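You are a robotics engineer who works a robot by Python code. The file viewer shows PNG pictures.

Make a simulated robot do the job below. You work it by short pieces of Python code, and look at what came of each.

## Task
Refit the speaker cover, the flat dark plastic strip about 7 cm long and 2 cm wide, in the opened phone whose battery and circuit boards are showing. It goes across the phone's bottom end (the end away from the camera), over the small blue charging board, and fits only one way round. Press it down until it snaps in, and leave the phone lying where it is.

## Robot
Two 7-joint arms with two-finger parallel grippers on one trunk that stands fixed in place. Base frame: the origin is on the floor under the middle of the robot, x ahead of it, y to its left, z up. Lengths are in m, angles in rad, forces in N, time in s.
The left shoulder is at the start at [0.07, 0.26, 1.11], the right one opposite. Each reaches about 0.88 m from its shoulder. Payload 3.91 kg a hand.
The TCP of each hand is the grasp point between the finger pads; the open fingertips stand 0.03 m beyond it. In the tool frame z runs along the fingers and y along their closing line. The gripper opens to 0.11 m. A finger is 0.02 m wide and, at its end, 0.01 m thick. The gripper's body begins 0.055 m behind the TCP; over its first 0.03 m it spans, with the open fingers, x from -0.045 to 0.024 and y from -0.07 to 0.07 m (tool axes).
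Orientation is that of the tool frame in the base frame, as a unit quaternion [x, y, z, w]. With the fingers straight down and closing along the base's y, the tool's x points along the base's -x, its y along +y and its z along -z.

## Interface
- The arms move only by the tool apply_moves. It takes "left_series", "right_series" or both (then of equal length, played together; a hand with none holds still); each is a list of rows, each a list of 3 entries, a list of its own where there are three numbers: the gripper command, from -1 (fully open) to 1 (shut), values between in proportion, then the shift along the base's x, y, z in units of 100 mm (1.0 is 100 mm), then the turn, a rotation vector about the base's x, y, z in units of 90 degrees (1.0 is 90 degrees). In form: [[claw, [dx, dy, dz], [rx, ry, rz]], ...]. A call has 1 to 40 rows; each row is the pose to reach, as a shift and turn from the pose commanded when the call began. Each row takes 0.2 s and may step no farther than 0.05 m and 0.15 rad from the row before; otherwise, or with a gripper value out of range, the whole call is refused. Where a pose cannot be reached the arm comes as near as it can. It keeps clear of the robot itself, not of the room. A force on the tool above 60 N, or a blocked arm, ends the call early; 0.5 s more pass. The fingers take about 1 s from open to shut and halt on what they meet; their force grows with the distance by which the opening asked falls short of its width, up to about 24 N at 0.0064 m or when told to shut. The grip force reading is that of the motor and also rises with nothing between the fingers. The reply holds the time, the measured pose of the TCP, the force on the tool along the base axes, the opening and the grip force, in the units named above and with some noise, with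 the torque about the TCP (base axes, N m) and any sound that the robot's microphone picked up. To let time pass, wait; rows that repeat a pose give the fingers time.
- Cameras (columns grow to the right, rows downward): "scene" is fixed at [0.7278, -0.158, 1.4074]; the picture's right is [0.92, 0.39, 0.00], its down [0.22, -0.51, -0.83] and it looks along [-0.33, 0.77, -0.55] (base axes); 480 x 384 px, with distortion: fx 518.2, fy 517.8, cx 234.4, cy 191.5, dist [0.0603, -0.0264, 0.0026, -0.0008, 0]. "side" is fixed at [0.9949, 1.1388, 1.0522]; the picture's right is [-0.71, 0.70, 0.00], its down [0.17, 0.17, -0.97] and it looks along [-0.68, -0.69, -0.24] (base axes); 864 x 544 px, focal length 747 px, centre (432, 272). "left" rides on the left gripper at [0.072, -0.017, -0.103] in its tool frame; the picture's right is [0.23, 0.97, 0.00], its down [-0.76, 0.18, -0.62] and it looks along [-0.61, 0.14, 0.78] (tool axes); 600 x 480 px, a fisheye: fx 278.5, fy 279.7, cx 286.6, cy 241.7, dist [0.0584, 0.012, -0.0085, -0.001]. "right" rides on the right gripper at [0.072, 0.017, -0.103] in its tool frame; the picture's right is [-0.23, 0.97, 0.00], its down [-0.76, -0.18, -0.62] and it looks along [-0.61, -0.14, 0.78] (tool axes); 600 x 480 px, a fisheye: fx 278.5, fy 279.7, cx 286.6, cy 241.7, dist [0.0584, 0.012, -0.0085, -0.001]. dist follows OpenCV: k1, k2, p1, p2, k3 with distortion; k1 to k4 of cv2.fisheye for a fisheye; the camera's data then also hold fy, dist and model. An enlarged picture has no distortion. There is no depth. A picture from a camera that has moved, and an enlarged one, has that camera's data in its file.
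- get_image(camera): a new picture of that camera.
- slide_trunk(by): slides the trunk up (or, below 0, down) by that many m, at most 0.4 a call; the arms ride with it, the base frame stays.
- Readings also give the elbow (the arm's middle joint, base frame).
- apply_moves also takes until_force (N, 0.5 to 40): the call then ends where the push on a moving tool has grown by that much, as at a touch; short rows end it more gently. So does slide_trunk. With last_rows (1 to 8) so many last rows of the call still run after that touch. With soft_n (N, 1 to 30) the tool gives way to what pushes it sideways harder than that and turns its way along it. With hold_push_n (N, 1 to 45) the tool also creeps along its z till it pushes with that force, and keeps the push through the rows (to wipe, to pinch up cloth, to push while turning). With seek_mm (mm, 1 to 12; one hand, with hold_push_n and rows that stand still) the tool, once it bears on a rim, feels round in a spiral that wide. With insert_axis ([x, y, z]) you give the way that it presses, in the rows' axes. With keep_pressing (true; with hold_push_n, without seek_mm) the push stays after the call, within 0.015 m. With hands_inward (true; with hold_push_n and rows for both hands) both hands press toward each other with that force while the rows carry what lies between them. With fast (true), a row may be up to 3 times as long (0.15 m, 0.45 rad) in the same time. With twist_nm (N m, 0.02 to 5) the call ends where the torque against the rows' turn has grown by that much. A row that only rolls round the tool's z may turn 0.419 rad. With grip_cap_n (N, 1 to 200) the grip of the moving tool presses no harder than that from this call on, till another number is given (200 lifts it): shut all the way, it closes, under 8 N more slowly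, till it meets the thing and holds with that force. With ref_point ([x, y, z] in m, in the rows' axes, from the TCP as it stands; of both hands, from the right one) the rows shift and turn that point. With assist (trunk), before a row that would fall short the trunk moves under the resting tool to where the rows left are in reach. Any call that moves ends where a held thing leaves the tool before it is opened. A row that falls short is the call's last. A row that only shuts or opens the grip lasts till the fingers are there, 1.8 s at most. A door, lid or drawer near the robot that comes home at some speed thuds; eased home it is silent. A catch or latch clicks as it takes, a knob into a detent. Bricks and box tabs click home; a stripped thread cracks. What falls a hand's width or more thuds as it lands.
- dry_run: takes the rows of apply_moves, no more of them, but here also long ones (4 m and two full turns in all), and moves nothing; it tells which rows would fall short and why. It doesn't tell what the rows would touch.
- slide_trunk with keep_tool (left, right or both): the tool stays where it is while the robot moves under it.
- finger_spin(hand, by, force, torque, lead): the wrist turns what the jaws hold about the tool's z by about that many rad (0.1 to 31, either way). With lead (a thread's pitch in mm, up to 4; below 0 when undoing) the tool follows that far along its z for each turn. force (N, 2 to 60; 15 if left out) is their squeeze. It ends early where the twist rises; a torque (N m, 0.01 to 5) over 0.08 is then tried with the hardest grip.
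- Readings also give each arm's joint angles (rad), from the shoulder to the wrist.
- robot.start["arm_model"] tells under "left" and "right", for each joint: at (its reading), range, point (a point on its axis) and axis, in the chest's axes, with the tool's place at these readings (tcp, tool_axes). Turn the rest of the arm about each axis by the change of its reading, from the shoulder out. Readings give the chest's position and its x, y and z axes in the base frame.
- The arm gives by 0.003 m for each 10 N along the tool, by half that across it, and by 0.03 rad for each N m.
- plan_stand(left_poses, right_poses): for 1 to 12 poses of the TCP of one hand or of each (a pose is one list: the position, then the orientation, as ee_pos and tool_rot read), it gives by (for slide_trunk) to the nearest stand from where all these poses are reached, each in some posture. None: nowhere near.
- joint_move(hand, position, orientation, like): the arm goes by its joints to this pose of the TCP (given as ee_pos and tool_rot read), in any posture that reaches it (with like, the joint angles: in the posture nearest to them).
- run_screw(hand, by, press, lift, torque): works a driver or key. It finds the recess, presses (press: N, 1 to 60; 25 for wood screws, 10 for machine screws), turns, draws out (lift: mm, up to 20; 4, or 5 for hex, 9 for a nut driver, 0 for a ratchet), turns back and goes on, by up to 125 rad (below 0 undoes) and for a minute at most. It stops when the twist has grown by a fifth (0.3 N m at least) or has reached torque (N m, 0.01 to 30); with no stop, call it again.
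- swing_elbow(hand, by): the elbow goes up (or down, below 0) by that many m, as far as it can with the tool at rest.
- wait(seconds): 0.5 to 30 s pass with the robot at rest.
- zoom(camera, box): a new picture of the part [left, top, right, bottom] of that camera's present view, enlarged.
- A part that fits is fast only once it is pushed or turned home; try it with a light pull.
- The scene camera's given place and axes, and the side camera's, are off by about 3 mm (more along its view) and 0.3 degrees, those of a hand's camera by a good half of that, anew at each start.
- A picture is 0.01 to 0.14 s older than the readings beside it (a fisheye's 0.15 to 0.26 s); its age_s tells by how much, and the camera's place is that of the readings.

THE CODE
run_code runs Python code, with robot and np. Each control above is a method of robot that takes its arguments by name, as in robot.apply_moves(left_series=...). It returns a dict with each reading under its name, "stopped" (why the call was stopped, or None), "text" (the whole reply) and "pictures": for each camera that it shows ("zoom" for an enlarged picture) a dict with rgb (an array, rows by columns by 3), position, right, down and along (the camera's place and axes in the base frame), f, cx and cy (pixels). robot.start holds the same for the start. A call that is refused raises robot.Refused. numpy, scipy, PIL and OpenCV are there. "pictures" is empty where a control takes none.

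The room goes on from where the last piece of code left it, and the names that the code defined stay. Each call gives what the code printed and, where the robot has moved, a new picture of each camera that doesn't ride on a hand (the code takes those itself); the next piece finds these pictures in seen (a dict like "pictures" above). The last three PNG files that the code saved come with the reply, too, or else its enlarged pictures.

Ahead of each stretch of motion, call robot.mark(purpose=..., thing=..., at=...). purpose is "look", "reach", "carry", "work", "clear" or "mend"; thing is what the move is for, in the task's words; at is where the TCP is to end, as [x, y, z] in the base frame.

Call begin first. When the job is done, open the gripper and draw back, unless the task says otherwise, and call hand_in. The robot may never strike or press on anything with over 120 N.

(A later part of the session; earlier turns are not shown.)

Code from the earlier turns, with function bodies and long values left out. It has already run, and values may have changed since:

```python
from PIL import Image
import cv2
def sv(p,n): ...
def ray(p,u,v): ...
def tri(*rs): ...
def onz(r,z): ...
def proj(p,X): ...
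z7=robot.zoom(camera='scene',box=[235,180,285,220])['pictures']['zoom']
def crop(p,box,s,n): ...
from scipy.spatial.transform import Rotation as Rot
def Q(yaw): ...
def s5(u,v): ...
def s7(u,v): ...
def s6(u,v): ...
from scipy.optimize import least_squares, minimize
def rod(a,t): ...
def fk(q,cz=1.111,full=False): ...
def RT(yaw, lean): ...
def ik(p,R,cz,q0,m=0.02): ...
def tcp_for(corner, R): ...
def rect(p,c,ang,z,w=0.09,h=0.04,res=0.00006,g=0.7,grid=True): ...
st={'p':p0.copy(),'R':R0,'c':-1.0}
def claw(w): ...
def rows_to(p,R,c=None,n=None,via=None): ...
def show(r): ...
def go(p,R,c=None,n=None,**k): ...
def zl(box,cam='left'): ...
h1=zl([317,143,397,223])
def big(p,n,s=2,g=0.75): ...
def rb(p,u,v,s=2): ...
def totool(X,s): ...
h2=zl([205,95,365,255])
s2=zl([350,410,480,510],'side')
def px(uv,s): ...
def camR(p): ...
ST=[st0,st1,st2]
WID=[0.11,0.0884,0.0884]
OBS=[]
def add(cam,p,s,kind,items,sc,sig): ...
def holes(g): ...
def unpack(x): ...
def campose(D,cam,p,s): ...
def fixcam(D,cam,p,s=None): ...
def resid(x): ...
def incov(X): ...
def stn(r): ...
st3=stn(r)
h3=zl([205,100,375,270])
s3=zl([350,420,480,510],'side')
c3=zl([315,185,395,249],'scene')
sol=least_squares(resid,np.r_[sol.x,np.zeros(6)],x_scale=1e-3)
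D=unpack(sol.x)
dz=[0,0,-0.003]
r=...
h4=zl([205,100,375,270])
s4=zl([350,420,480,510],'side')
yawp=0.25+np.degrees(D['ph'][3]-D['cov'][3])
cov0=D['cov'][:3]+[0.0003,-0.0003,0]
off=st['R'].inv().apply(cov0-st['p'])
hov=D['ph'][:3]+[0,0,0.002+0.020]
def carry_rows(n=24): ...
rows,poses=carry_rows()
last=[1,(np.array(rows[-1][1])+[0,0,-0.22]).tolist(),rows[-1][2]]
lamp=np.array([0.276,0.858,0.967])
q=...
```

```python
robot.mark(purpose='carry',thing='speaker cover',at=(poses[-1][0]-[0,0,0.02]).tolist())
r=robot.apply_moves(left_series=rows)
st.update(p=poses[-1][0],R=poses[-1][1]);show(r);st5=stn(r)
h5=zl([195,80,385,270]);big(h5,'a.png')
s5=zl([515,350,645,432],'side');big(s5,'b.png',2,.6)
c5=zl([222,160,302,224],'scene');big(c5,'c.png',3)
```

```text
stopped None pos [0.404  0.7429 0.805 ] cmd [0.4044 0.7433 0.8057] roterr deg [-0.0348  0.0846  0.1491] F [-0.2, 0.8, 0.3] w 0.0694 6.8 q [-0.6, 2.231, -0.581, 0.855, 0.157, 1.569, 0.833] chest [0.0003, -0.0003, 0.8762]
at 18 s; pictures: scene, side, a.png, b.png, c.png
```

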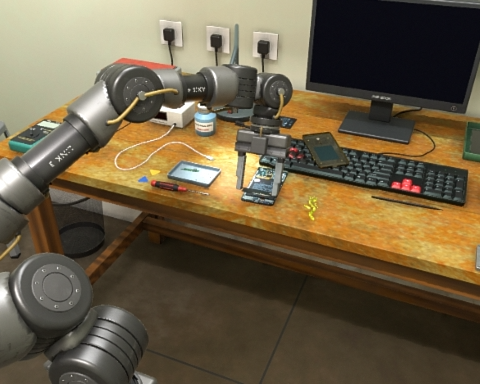

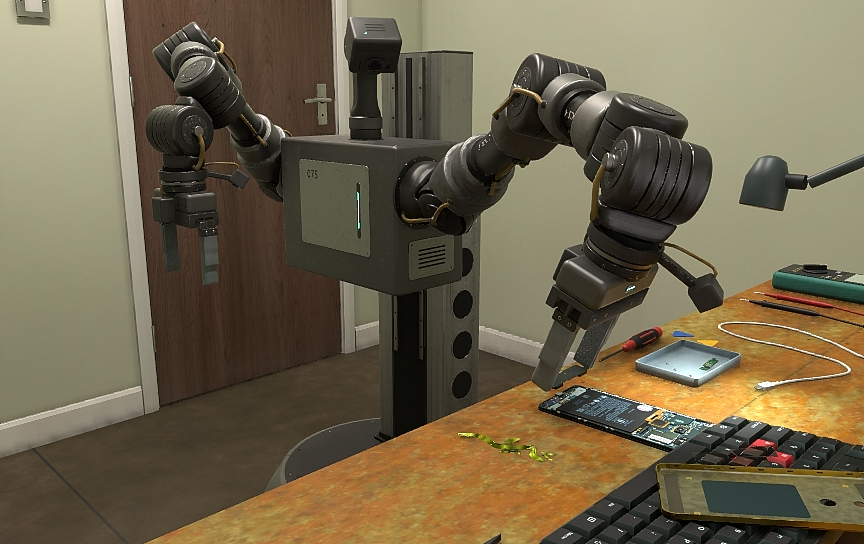

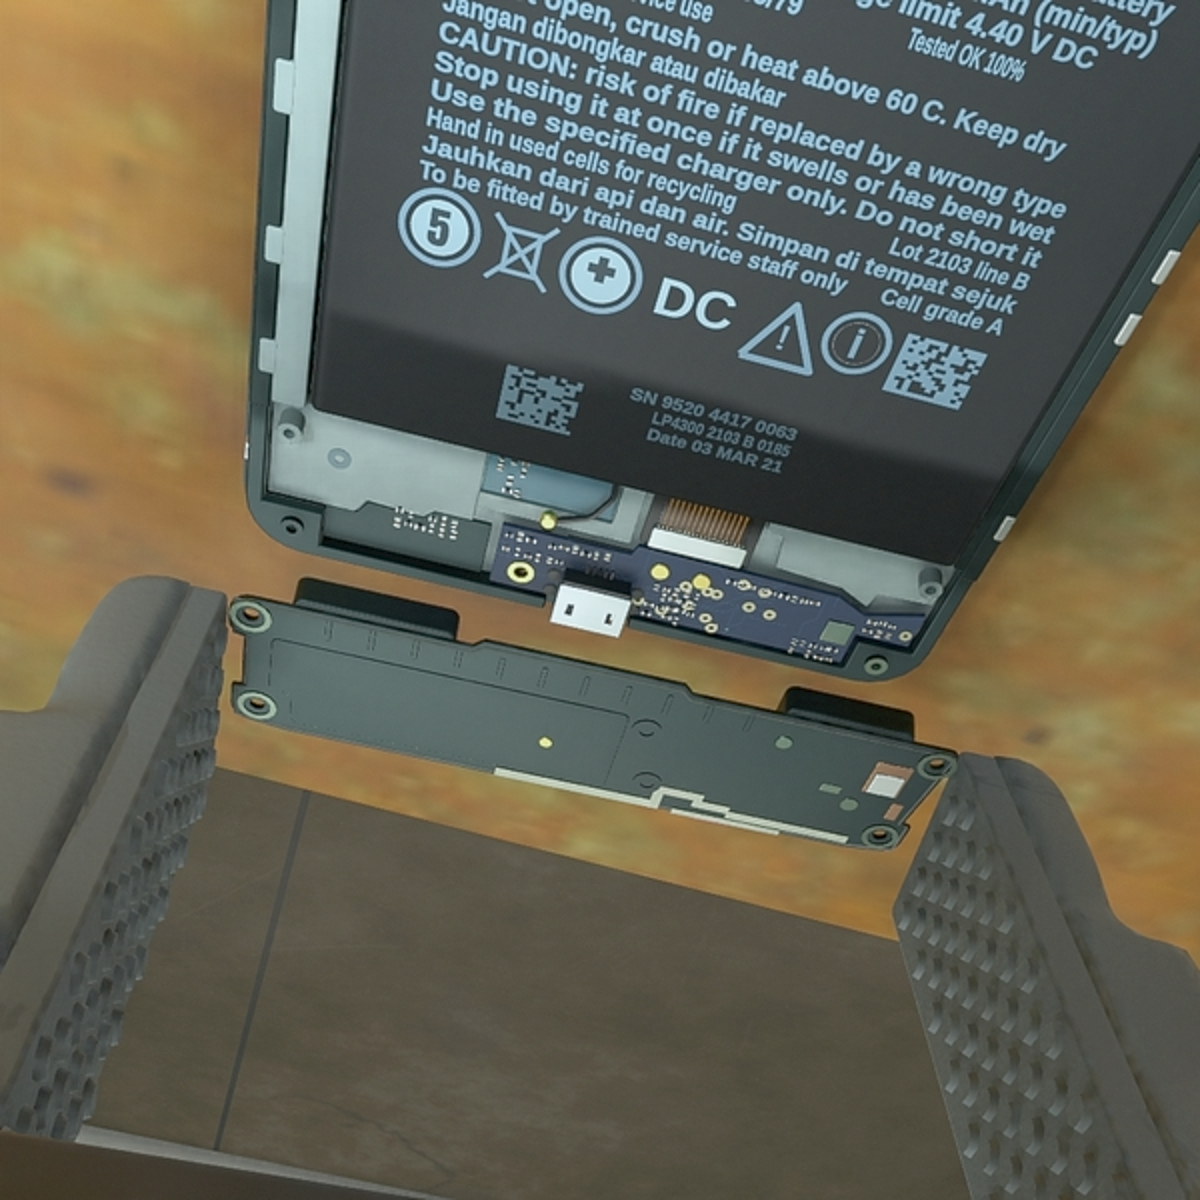

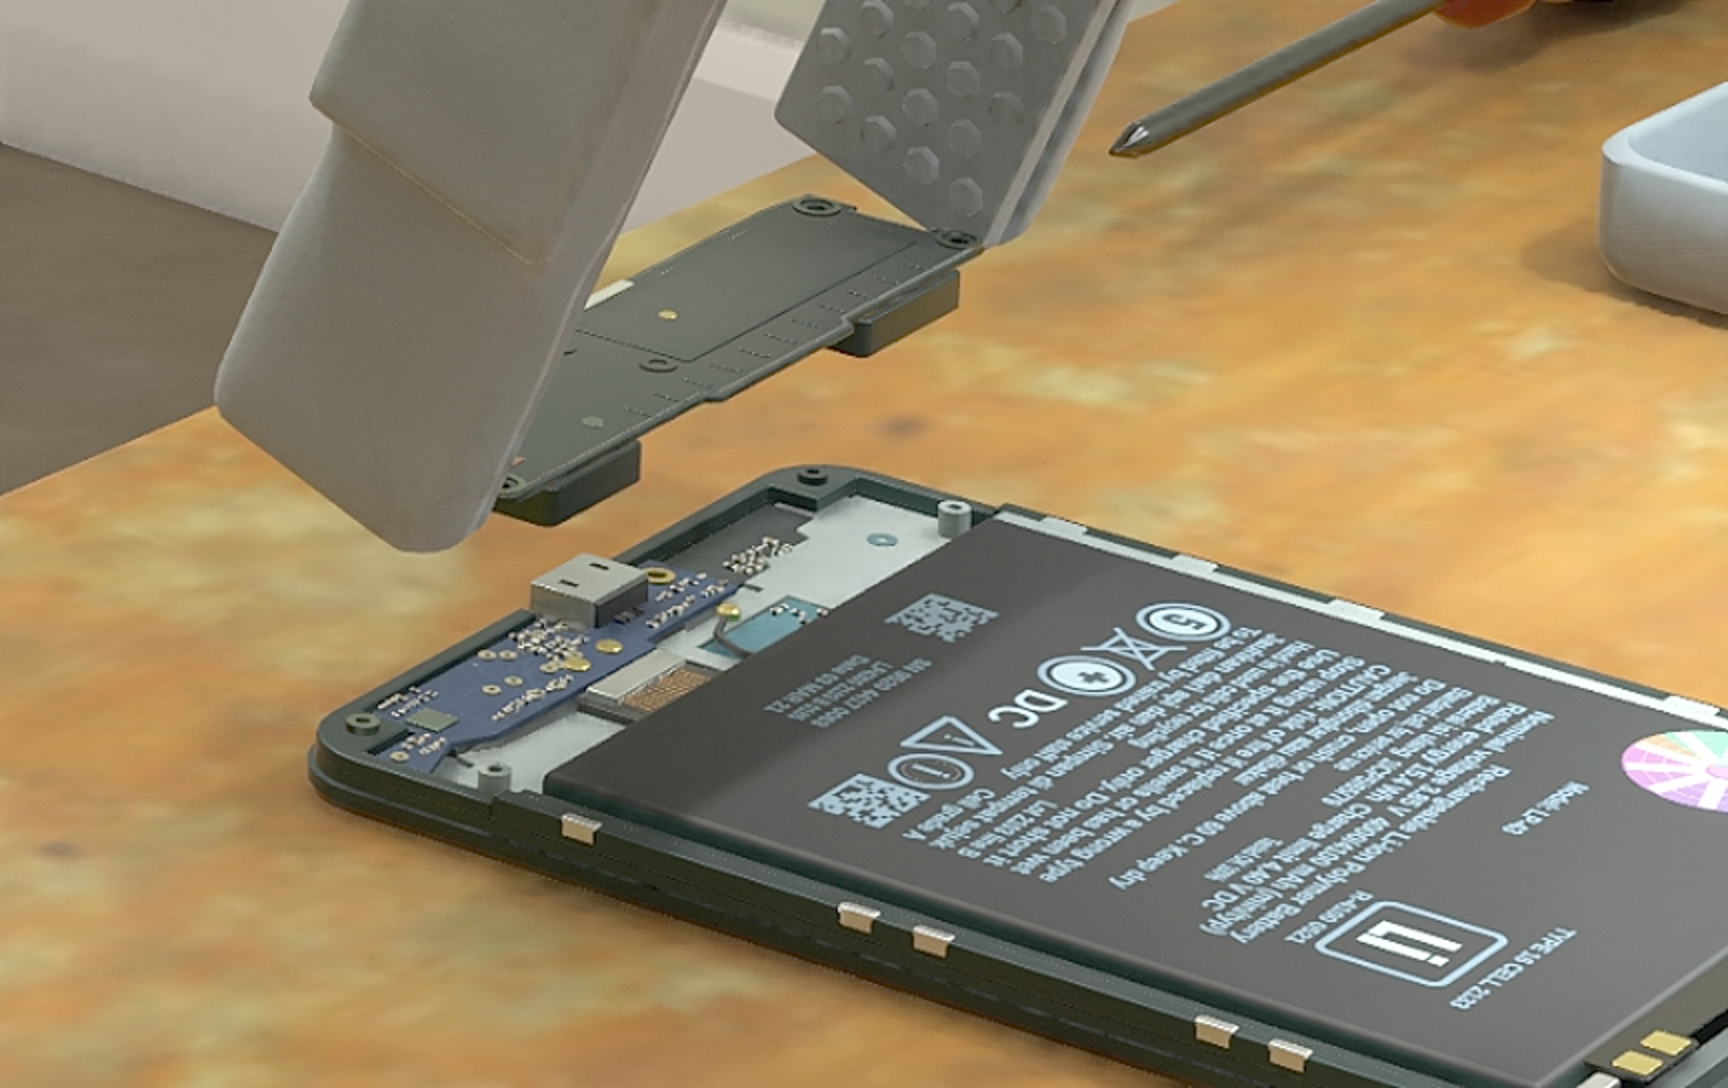

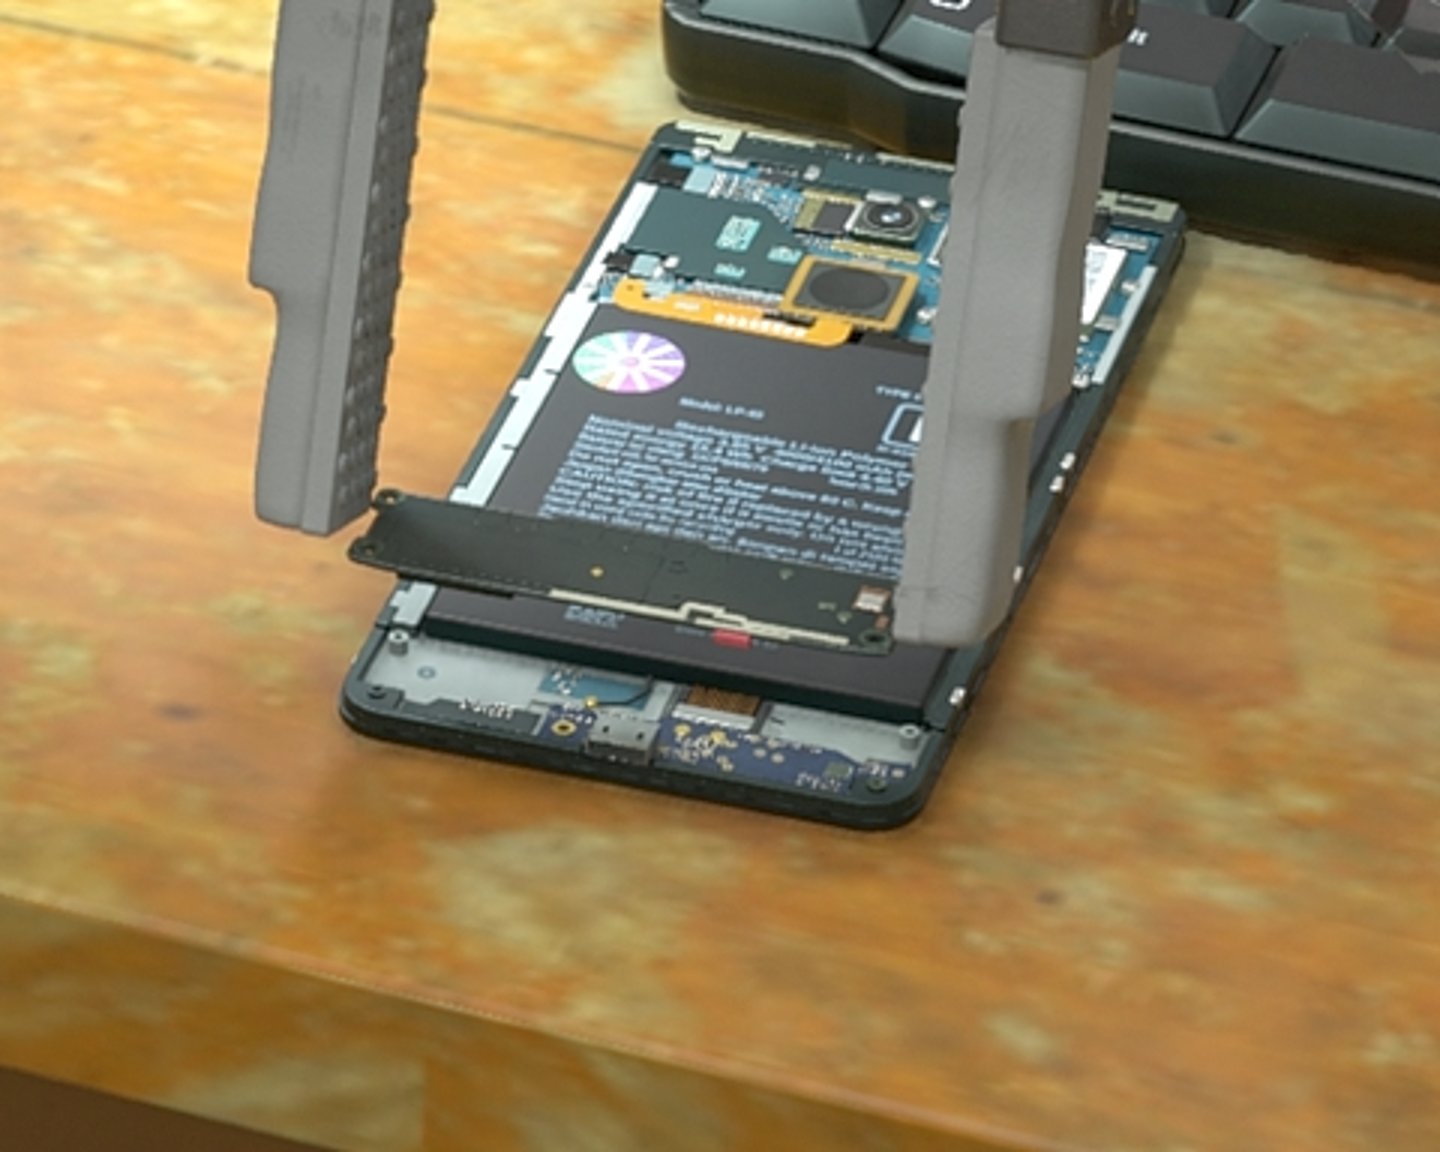

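```python
ST.append(st5);WID.append(0.0694)
add('hand',h5,4,'ph',enumerate([(930,589),(875,666),(291,527),(289,432)]),2,.5)
add('side',s5,4,'ph',enumerate([(495,769),(362,720),(812,471),(954,506)]),2,.6)
add('scene',c5,4,'ph',enumerate([(909,731),(876,783),(377,692),(398,637)]),3,.6)
add('hand',h5,4,'held4',list(enumerate([(936,767),(879,836),(256,705),(249,616),(545,742),(783,743)])),2,.5)
add('side',s5,4,'held4',[(2,(816,205)),(3,(957,238)),(4,(668,314)),(5,(593,421))],2,.6)
add('scene',c5,4,'held4',[(1,(874,637)),(2,(367,548)),(3,(389,495)),(4,(597,572)),(5,(785,573))],3,.7)
add('hand',h2,2,'cov',[(4,(598,637)),(5,(862,635))],2,.6);add('hand',h3,3,'cov',[(4,(541,671)),(5,(816,671))],2,.6)
add('hand',h1,1,'cov',[(4,(521,661)),(5,(783,660))],2,.6);add('side',s2,2,'cov',[(4,(757,675)),(5,(1031,750))],2,.6)
add('hand',h5,4,'ph',[(4,(569,609)),(5,(609,619)),(6,(600,275)),(7,(856,343)),(8,(439,227))],2,.6)
add('side',s5,4,'ph',[(4,(599,565)),(5,(569,583)),(6,(1086,677)),(7,(930,771)),(8,(1183,622))],2,.6)
add('scene',z7,0,'ph',[(4,(496,492)),(5,(542,499)),(6,(550,262)),(7,(785,303)),(8,(411,234))],2.5,.9)
add('side',s5,4,'fin',[((-1,-1),(772,122))],2,1.5)
def parse(x,n):
    D=unpack(x[:32+6*n]);y=x[32+6*n:]
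    D['cp']=np.vstack([holes(D['g']),y[:6].reshape(2,3)]);D['pp']=np.vstack([holes(D['g']),y[6:21].reshape(5,3)])
    for i in range(4,n): D['held%d'%i]=y[21+6*(i-4):27+6*(i-4)]
    return D
def resid2(x):
    n=len(ST);D=parse(x,n);out=[];Rph=Rot.from_euler('z',D['ph'][3]);cache={}
    for cam,p,s,kind,k,uv,sig in OBS:
        S_=D['st'][s]
        if kind=='fin': X=S_[0]+S_[1].apply([k[0]*D['fin'][0],k[1]*(WID[s]/2+D['fin'][1]),D['fin'][2]])
        elif kind=='cov': X=D['cov'][:3]+Rot.from_euler('z',D['cov'][3]).apply(D['cp'][k])
        elif kind=='ph': X=D['ph'][:3]+Rph.apply(D['pp'][k])
        else: X=D['ph'][:3]+Rph.apply(D[kind][:3]+Rot.from_rotvec(D[kind][3:]).apply(D['cp'][k]))
        if id(p) not in cache: cache[id(p)]=fixcam(D,cam,p,S_)
        out+=list((proj(cache[id(p)],X)-uv)/sig)
    for c,a,b in(('side',.004,.005),('scene',.004,.005),('hand',.002,.003)):
        out+=list(D[c][:3]/a)+list(D[c][3:]/b)
    out+=list((D['fin']-[.01,0,.03])/[.001,.0006,.001])
    for i in range(n): out+=list(x[32+6*i:35+6*i]/.0006)+list(x[35+6*i:38+6*i]/.0015)
    return np.array(out)
y0=np.r_[-.004,-.0024,0,.018,.0045,0, -.002,-.007,.0013,.002,-.007,.0013,-.008,.031,.0013,.015,.031,.0013,-.022,.031,.0013, 0,0,.022,0,0,0]
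sol2=least_squares(resid2,np.r_[sol.x,np.zeros(6),y0],x_scale=1e-3);D=parse(sol2.x,len(ST))
sd=np.sqrt(np.diag(np.linalg.inv(sol2.jac.T@sol2.jac)))
print(sol2.cost,len(sol2.fun),np.abs(sol2.fun).max())
for k in D:
    if k!='st':print(k,D[k]*1000)
print(np.degrees(D['held4'][3:]),sd[-6:]*1000,np.degrees(D['ph'][3]))
H5=fixcam(D,'hand',h5,D['st'][4])
Image.fromarray(np.vstack([rect(H5,D['ph'],np.degrees(D['ph'][3]),D['ph'][2]+dz,h=0.03) for dz in (0,0.0013,D['held4'][2])])).save('a.png')
```

```text
140.9913314050414 257 3.9596916823571506
side [-0.2672  5.3584  4.237   5.1622  1.0272 -0.1165]
scene [ 6.0006  0.9268  1.1727 -5.7921  7.2155 -0.9998]
hand [-1.8155 -2.869  -2.1512 -4.3165 -1.8492 -1.5222]
cov [ 620.3471  740.2469  753.1488 1575.8429]
ph [404.3577 736.9066 754.4866  71.4881]
g [33.0545 32.0679  6.0537]
fin [ 9.6309  0.7986 30.0088]
cp [[ 33.0545   6.0537   0.    ]
 [ 32.0679  -6.0537   0.    ]
 [-32.0679  -6.0537   0.    ]
 [-33.0545   6.0537   0.    ]
 [ -4.0155  -2.3574   0.0407]
 [ 17.9462   4.6671  -0.1303]]
pp [[ 33.0545   6.0537   0.    ]
 [ 32.0679  -6.0537   0.    ]
 [-32.0679  -6.0537   0.    ]
 [-33.0545   6.0537   0.    ]
 [ -2.1736  -7.0379   1.2207]
 [  2.2461  -6.9776   1.2257]
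 [ -8.2834  31.49     1.2582]
 [ 14.6399  31.5532   1.3313]
 [-22.1578  31.9605   1.3406]]
held4 [ 0.2255 -1.     22.4132  6.6866 -2.0219  3.9295]
[ 0.3831 -0.1158  0.2251] [0.0642 0.0711 0.0745 7.1585 2.039  2.2942] 4.09596890971156
at 18 s; pictures: a.png
```

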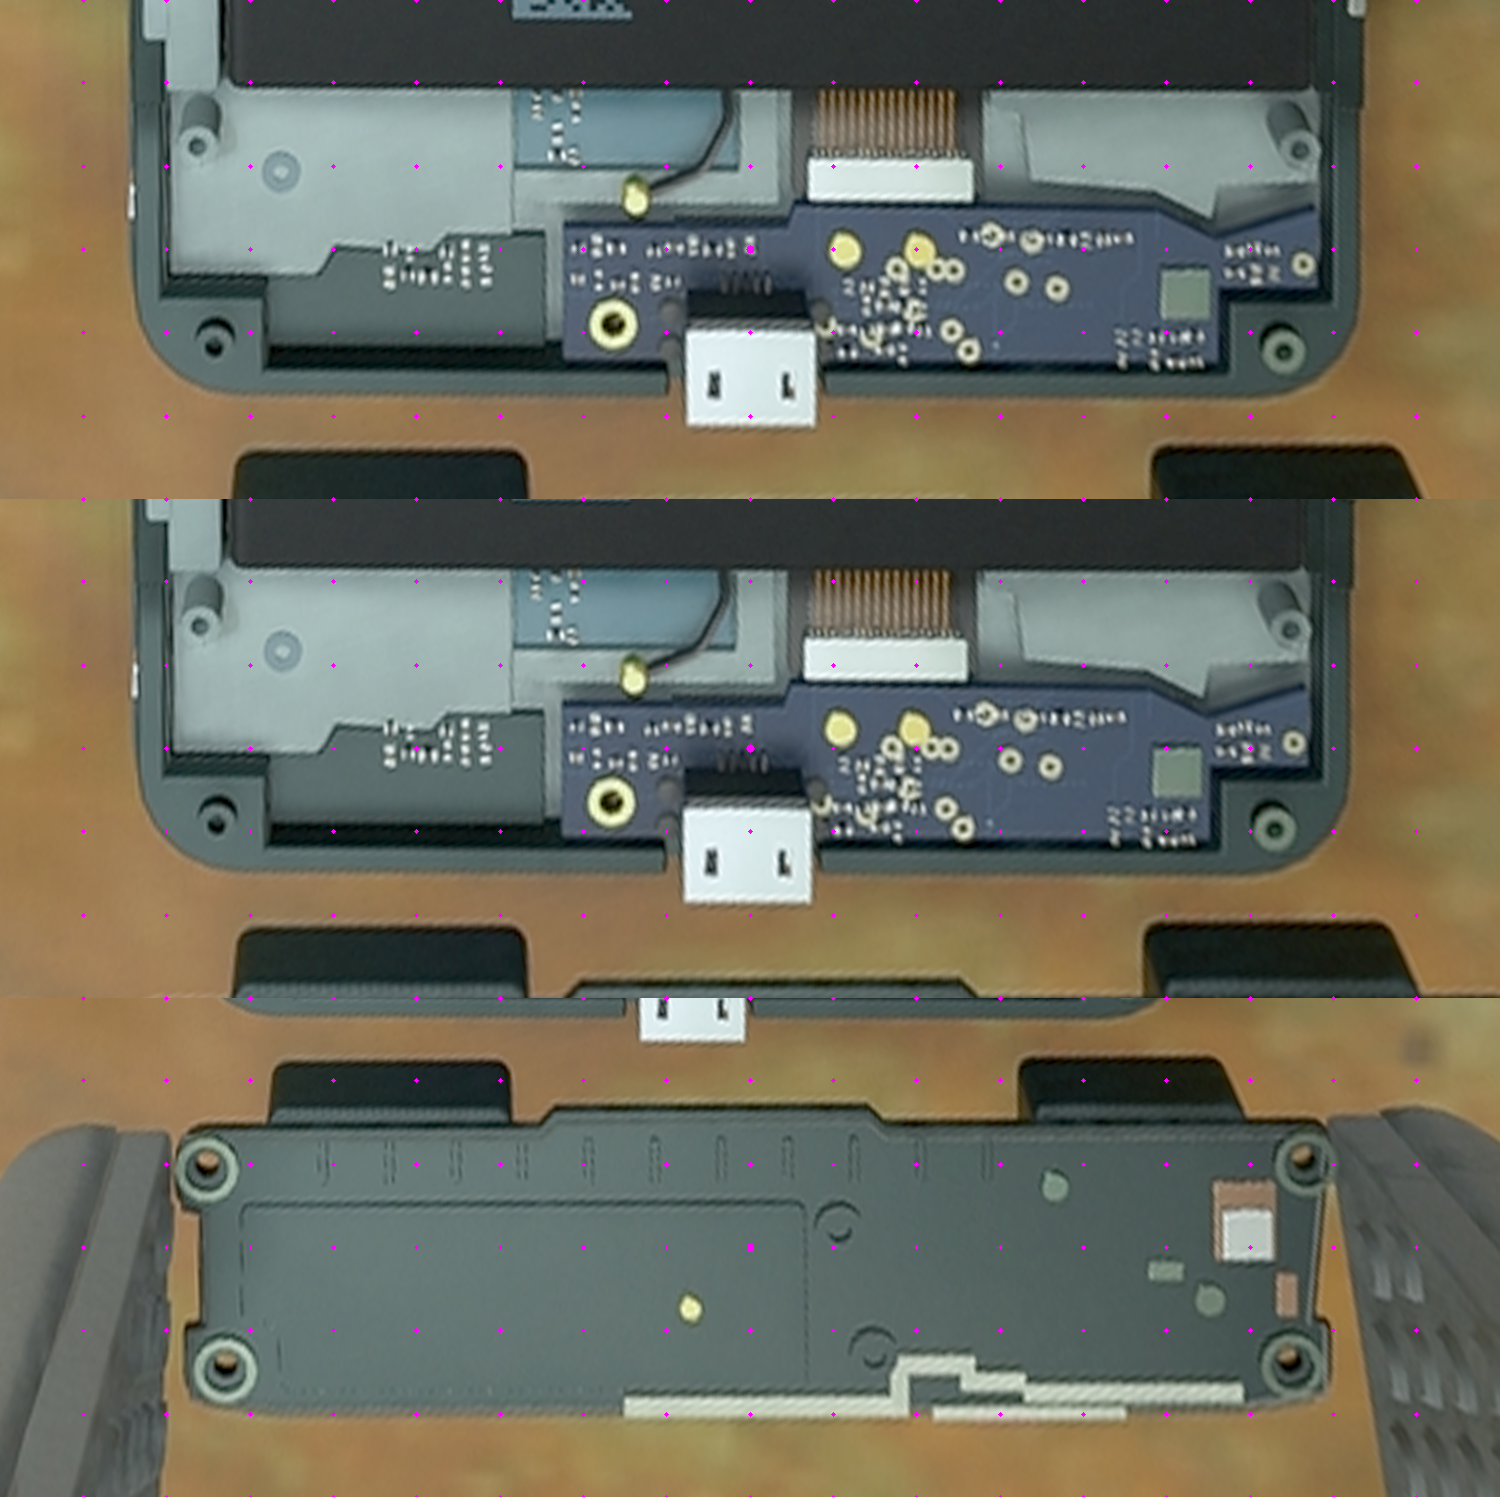

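```python
def parse(x,n):
    D=unpack(x[:32+6*n]);y=x[32+6*n:]
    D['cp']=np.vstack([holes(D['g'])+y[21:33].reshape(4,3),y[:6].reshape(2,3)]);D['pp']=np.vstack([holes(D['g'])+y[33:45].reshape(4,3),y[6:21].reshape(5,3)])
    D['dev']=y[21:45]
    for i in range(4,n): D['held%d'%i]=y[45+6*(i-4):51+6*(i-4)]
    return D
def resid3(x):
    y=x[32+6*len(ST):];d=y[21:45].reshape(2,4,3)
    return np.r_[resid2(x),(d/[.0003,.0003,.00005]).ravel(),d.mean(1).ravel()/1e-5]
sol3=least_squares(resid3,np.r_[sol2.x[:-6],np.zeros(24),sol2.x[-6:]],x_scale=1e-3);D=parse(sol3.x,len(ST))
print(sol3.cost,len(sol3.fun),np.abs(sol3.fun).max())
for k in D:
    if k not in('st','dev'):print(k,D[k]*1000)
hh=D['held4'];W=hh[:3]+Rot.from_rotvec(hh[3:]).apply(D['cp'][:4]);print((W-D['pp'][:4])*1000,np.degrees(D['ph'][3]))
for o,e in zip(OBS,sol3.fun[:2*len(OBS)].reshape(-1,2)):
    if np.abs(e).max()>1.8: print(o[0],o[2],o[3],o[4],e)
```

```text
135.55502880091976 287 4.25067271550481
side [ 0.1053  4.5618  4.057   5.8602  1.6754 -0.9485]
scene [ 6.7406  1.0401  2.0292 -6.5869  7.6619 -0.5704]
hand [-1.9891 -2.8709 -1.8683 -4.4232 -1.3804 -1.6596]
cov [ 620.3554  740.1625  753.0825 1576.2606]
ph [404.2404 736.8393 754.4268  71.6088]
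g [33.0494 32.0544  6.0418]
fin [ 9.6278  0.7312 30.103 ]
cp [[ 32.9841   6.027   -0.0016]
 [ 31.9954  -6.0257   0.0008]
 [-32.0008  -6.0431  -0.0002]
 [-32.9787   6.0418   0.0011]
 [ -4.      -2.3788   0.0255]
 [ 17.9413   4.6256  -0.147 ]]
pp [[ 33.075    6.0569   0.0002]
 [ 32.153   -6.0731  -0.001 ]
 [-32.0685  -6.0252  -0.026 ]
 [-33.1596   6.0413   0.0269]
 [ -2.1747  -7.0299   1.2209]
 [  2.245   -6.9728   1.2236]
 [ -8.2882  31.4731   1.2724]
 [ 14.6354  31.5218   1.3311]
 [-22.1595  31.9521   1.3647]]
held4 [ 0.2163 -0.9701 22.436   6.3203 -1.6874  3.7186]
[[ 0.1026 -0.8777 22.5283]
 [ 0.0808 -0.8038 22.4541]
 [ 0.3067 -1.1067 22.3692]
 [ 0.375  -1.0923 22.3923]] 4.102883764137432
scene 0 ph 0 [-2.0315  0.3823]
scene 0 ph 1 [-1.9255  0.1793]
side 0 fin (-1, 1) [-0.9489  1.8498]
hand 3 fin (-1, 1) [-0.0587 -2.0269]
hand 4 ph 1 [2.2252 0.3067]
hand 4 ph 2 [0.6963 3.0929]
hand 4 ph 3 [-0.5023  2.7803]
hand 4 held4 2 [-2.1885 -2.1444]
hand 4 held4 3 [-0.7781 -1.9838]
hand 4 held4 4 [-1.0813 -1.817 ]
side 4 held4 2 [-2.3391 -1.0863]
side 4 held4 4 [-2.1077 -1.2408]
side 4 held4 5 [-1.5777 -1.8886]
scene 4 held4 1 [ 2.1189 -0.8711]
scene 4 held4 2 [ 4.0468 -0.6233]
scene 4 held4 3 [ 4.2507 -0.6489]
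scene 4 held4 4 [ 2.5194 -1.4505]
scene 4 held4 5 [ 2.6287 -1.5242]
side 4 fin (-1, -1) [-2.941  -0.9746]
at 18 s; pictures: none, as the robot has not moved
```

```python
r=robot.wait(seconds=0.5);show(r)
h5b=zl([195,80,385,270]);s5b=zl([515,350,645,432],'side');c5b=zl([222,160,302,224],'scene')
def track(p,q,uv,w=12,sr=25,guess=None):
    A=cv2.cvtColor(p['rgb'],cv2.COLOR_RGB2GRAY).astype('f4');B=cv2.cvtColor(q['rgb'],cv2.COLOR_RGB2GRAY).astype('f4')
    g=uv if guess is None else guess
    T=cv2.getRectSubPix(A,(2*w+1,2*w+1),tuple(map(float,uv)));I=cv2.getRectSubPix(B,(2*(w+sr)+1,2*(w+sr)+1),tuple(map(float,g)))
    M=cv2.matchTemplate(I,T,cv2.TM_CCOEFF_NORMED);j,i=np.unravel_index(M[1:-1,1:-1].argmax(),(M.shape[0]-2,M.shape[1]-2));i+=1;j+=1
    dx=.5*(M[j,i-1]-M[j,i+1])/(M[j,i-1]-2*M[j,i]+M[j,i+1]);dy=.5*(M[j-1,i]-M[j+1,i])/(M[j-1,i]-2*M[j,i]+M[j+1,i])
    return np.array(g)+[i+dx-sr,j+dy-sr],M[j,i]
for o in OBS:
    for a,b in((h5,h5b),(s5,s5b),(c5,c5b)):
        if o[1] is a and o[3]!='fin':
            uv,sc=track(a,b,o[5],sr=8);print(o[0],o[3],o[4],np.round(uv-o[5],2),round(float(sc),2))
for p in (h5,h5b,s5,c5,z7): print(p['f'],p['cx'],p['cy'],p['position'])
```

```text
stopped None pos [0.4041 0.7428 0.805 ] cmd [0.4044 0.7433 0.8057] roterr deg [-0.0348  0.0846  0.1491] F [-0.5, -0.5, 0.3] w 0.0694 6.9 q [-0.602, 2.231, -0.581, 0.855, 0.157, 1.569, 0.833] chest [0.0003, -0.0003, 0.8762]
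hand ph 0 [5.55 2.75] 0.96
hand ph 1 [5.69 2.8 ] 0.98
hand ph 2 [5.89 5.05] 0.99
hand ph 3 [5.87 5.48] 0.98
side ph 0 [-0. -0.] 1.0
side ph 1 [-0.02 -0.01] 1.0
side ph 2 [-0.01 -0.01] 1.0
side ph 3 [ 0.01 -0.  ] 1.0
scene ph 0 [ 0.   -0.01] 1.0
scene ph 1 [-0.   -0.01] 1.0
scene ph 2 [0.03 0.02] 1.0
scene ph 3 [0.01 0.  ] 1.0
hand held4 0 [ 0.   -0.01] 0.99
hand held4 1 [-0.02 -0.01] 1.0
hand held4 2 [0.02 0.01] 1.0
hand held4 3 [-0.01 -0.01] 1.0
hand held4 4 [-0.03 -0.01] 1.0
hand held4 5 [ 0.02 -0.02] 1.0
side held4 2 [-1.44  0.31] 0.98
side held4 3 [-0.73  0.31] 0.96
side held4 4 [-1.44  0.37] 0.93
side held4 5 [-1.52  0.83] 0.9
scene held4 1 [0.21 0.36] 0.95
scene held4 2 [0.34 0.43] 0.98
scene held4 3 [0.3  0.43] 0.99
scene held4 4 [-0.89  0.12] 0.97
scene held4 5 [-0.08  0.08] 0.98
hand ph 4 [5.71 3.88] 0.99
hand ph 5 [5.7  3.78] 0.98
hand ph 6 [5.53 5.19] 0.96
hand ph 7 [5.5  3.89] 0.94
hand ph 8 [5.72 6.01] 0.98
side ph 4 [-0.01  0.02] 1.0
side ph 5 [0.   0.02] 1.0
side ph 6 [-0.01 -0.  ] 1.0
side ph 7 [0.01 0.01] 1.0
side ph 8 [ 0.   -0.02] 1.0
770.5 288.2 514.2 [0.378  0.8469 0.8733]
770.5 288.2 514.2 [0.3782 0.8468 0.8731]
4957.8 -549.9 -517.5 [0.9949 1.1388 1.0522]
3105.4 74.6 188.9 [ 0.7278 -0.158   1.4074]
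4968.7 -5.4 110.4 [ 0.7278 -0.158   1.4074]
at 18 s; pictures: scene, side, 055_zoom.png, 056_zoom.png, 057_zoom.png
```

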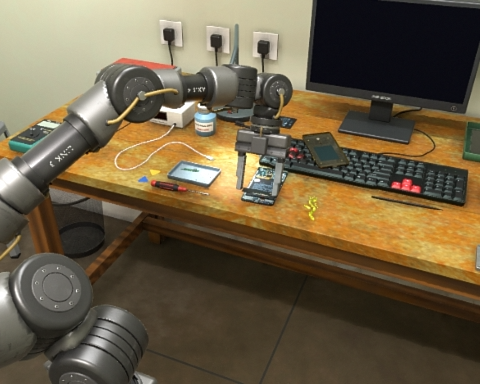

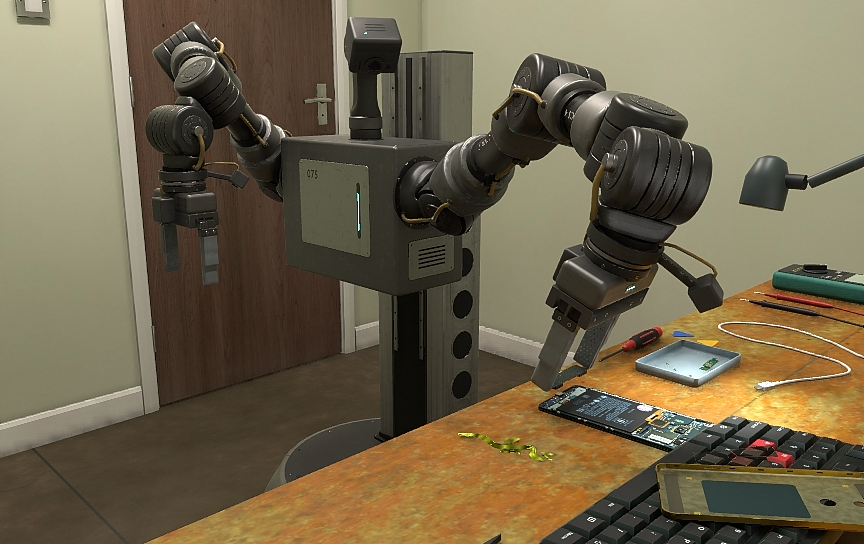

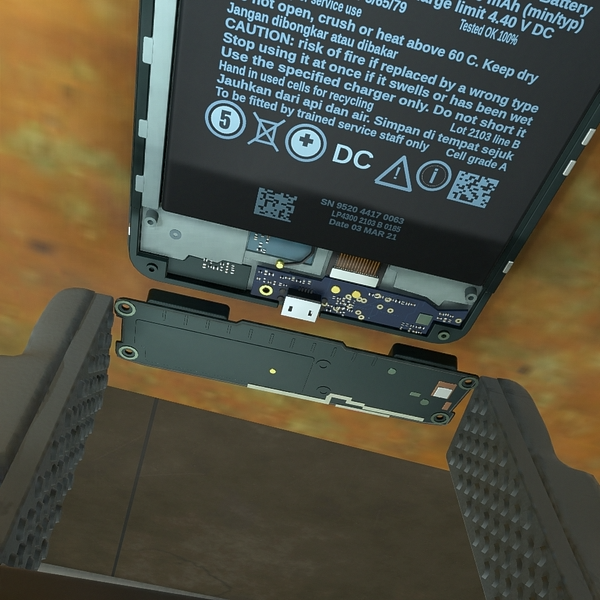

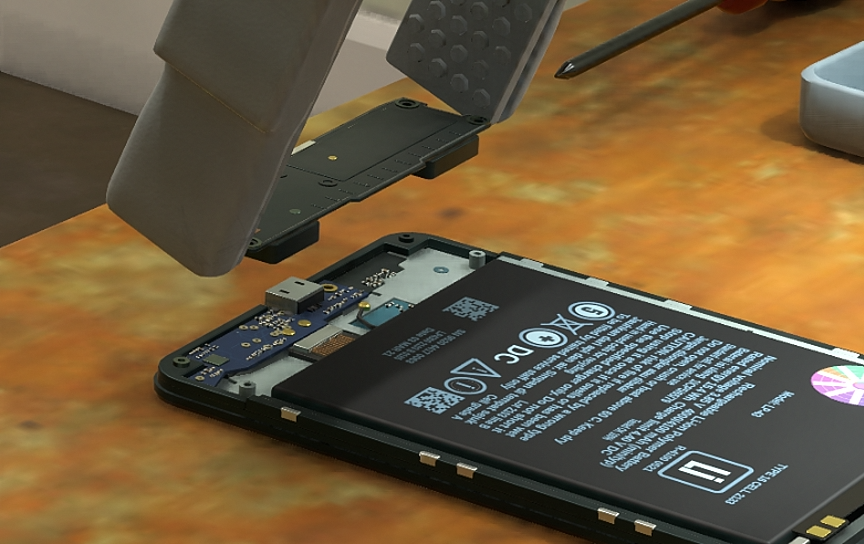

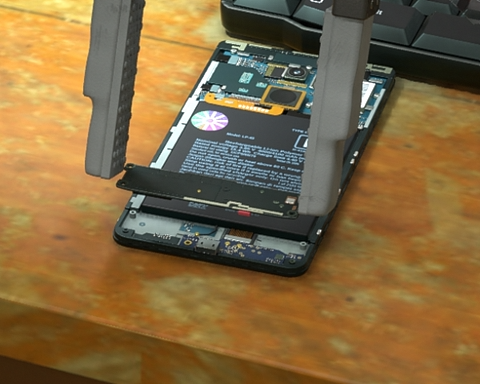

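```python
new=[]
for o in OBS:
    o=list(o)
    for a,b in((h5,h5b),(s5,s5b),(c5,c5b)):
        if o[1] is a: o[5]=track(a,b,o[5],sr=8)[0];o[1]=b
    if o[1] is h2: o[6]=3.0
    new.append(tuple(o))
OBS[:]=new;ST[4]=stn(r)
sol3=least_squares(resid3,sol3.x,x_scale=1e-3);D=parse(sol3.x,len(ST))
print(sol3.cost,len(sol3.fun),np.abs(sol3.fun).max())
for k in D:
    if k not in('st','dev'):print(k,D[k]*1000)
hh=D['held4'];W=hh[:3]+Rot.from_rotvec(hh[3:]).apply(D['cp'][:4]);print((W-D['pp'][:4])*1000,np.degrees(D['ph'][3]),np.degrees(hh[3:]))
```

```text
31.909361098807743 287 1.9719840429086548
side [-2.3847  5.4528  0.4677  0.6599  1.6238  1.6441]
scene [ 1.3951 -1.8255 -0.7057 -2.8398  1.8651 -2.5486]
hand [-1.7744 -2.3039 -2.1792 -0.8824 -0.6167  0.4937]
cov [ 620.5228  740.216   752.8676 1573.8739]
ph [404.9884 736.0926 754.029   76.3899]
g [33.0886 32.0875  6.0386]
fin [ 9.6793  0.8142 30.3819]
cp [[ 33.0884   6.0222  -0.0157]
 [ 32.0806  -6.0189   0.0004]
 [-32.0956  -6.0503   0.0088]
 [-33.0734   6.0471   0.0065]
 [ -3.9738  -2.4165   0.0377]
 [ 18.0562   4.5605  -0.1615]]
pp [[ 33.0858   6.0582  -0.0031]
 [ 32.0974  -6.0627   0.011 ]
 [-32.0763  -6.0224  -0.0232]
 [-33.1069   6.0268   0.0154]
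 [ -2.145   -7.0061   1.2568]
 [  2.2743  -6.9432   1.2639]
 [ -8.087   31.3957   1.2011]
 [ 14.8438  31.4944   1.2783]
 [-21.9766  31.8443   1.2762]]
held4 [-0.6925 -1.3397 21.7603  2.4312 -2.7789  4.2863]
[[-0.7162 -1.2341 21.8545]
 [-0.6839 -1.1585 21.8244]
 [-0.6855 -1.5051 21.6883]
 [-0.6845 -1.4611 21.674 ]] 4.376817194999921 [ 0.1393 -0.1592  0.2456]
at 18 s; pictures: none, as the robot has not moved
```

```python
Rph=Rot.from_euler('z',D['ph'][3])
def corr(hh,z,rot=True):
    Rn=(Rot.from_rotvec(-Rph.apply(hh[3:]*[0,1,1])) if rot else Rot.identity())*st['R']
    c=st['p']+st['R'].apply(off)+Rph.apply(np.array([0,0,z])-hh[:3])
    return c-Rn.apply(off),Rn
p,Rn=corr(hh,0.0062)
r=go(p,Rn,n=7,until_force=4)
r=robot.wait(seconds=0.5);show(r)
def shots():
    return zl([195,80,385,270]),zl([515,350,645,432],'side'),zl([222,160,302,224],'scene')
h6,s6_,c6=shots();big(h6,'a.png');big(s6_,'b.png',2,.6);big(c6,'c.png',3)
```

```text
stopped None pos [0.4043 0.7445 0.7898] cmd [0.4051 0.7447 0.7901] roterr deg [-0.0859 -0.1053 -0.1805] F [0.2, -0.7, 0.6] w 0.0694 7.4 q [-0.634, 2.215, -0.567, 0.853, 0.164, 1.55, 0.82] chest [0.0004, -0.0002, 0.8762]
stopped None pos [0.4043 0.7445 0.7897] cmd [0.4051 0.7447 0.7901] roterr deg [-0.0859 -0.1053 -0.1805] F [0.2, -0.3, 2.4] w 0.0694 6.8 q [-0.634, 2.215, -0.567, 0.852, 0.164, 1.548, 0.82] chest [0.0003, -0.0003, 0.8762]
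at 21 s; pictures: scene, side, a.png, b.png, c.png
```

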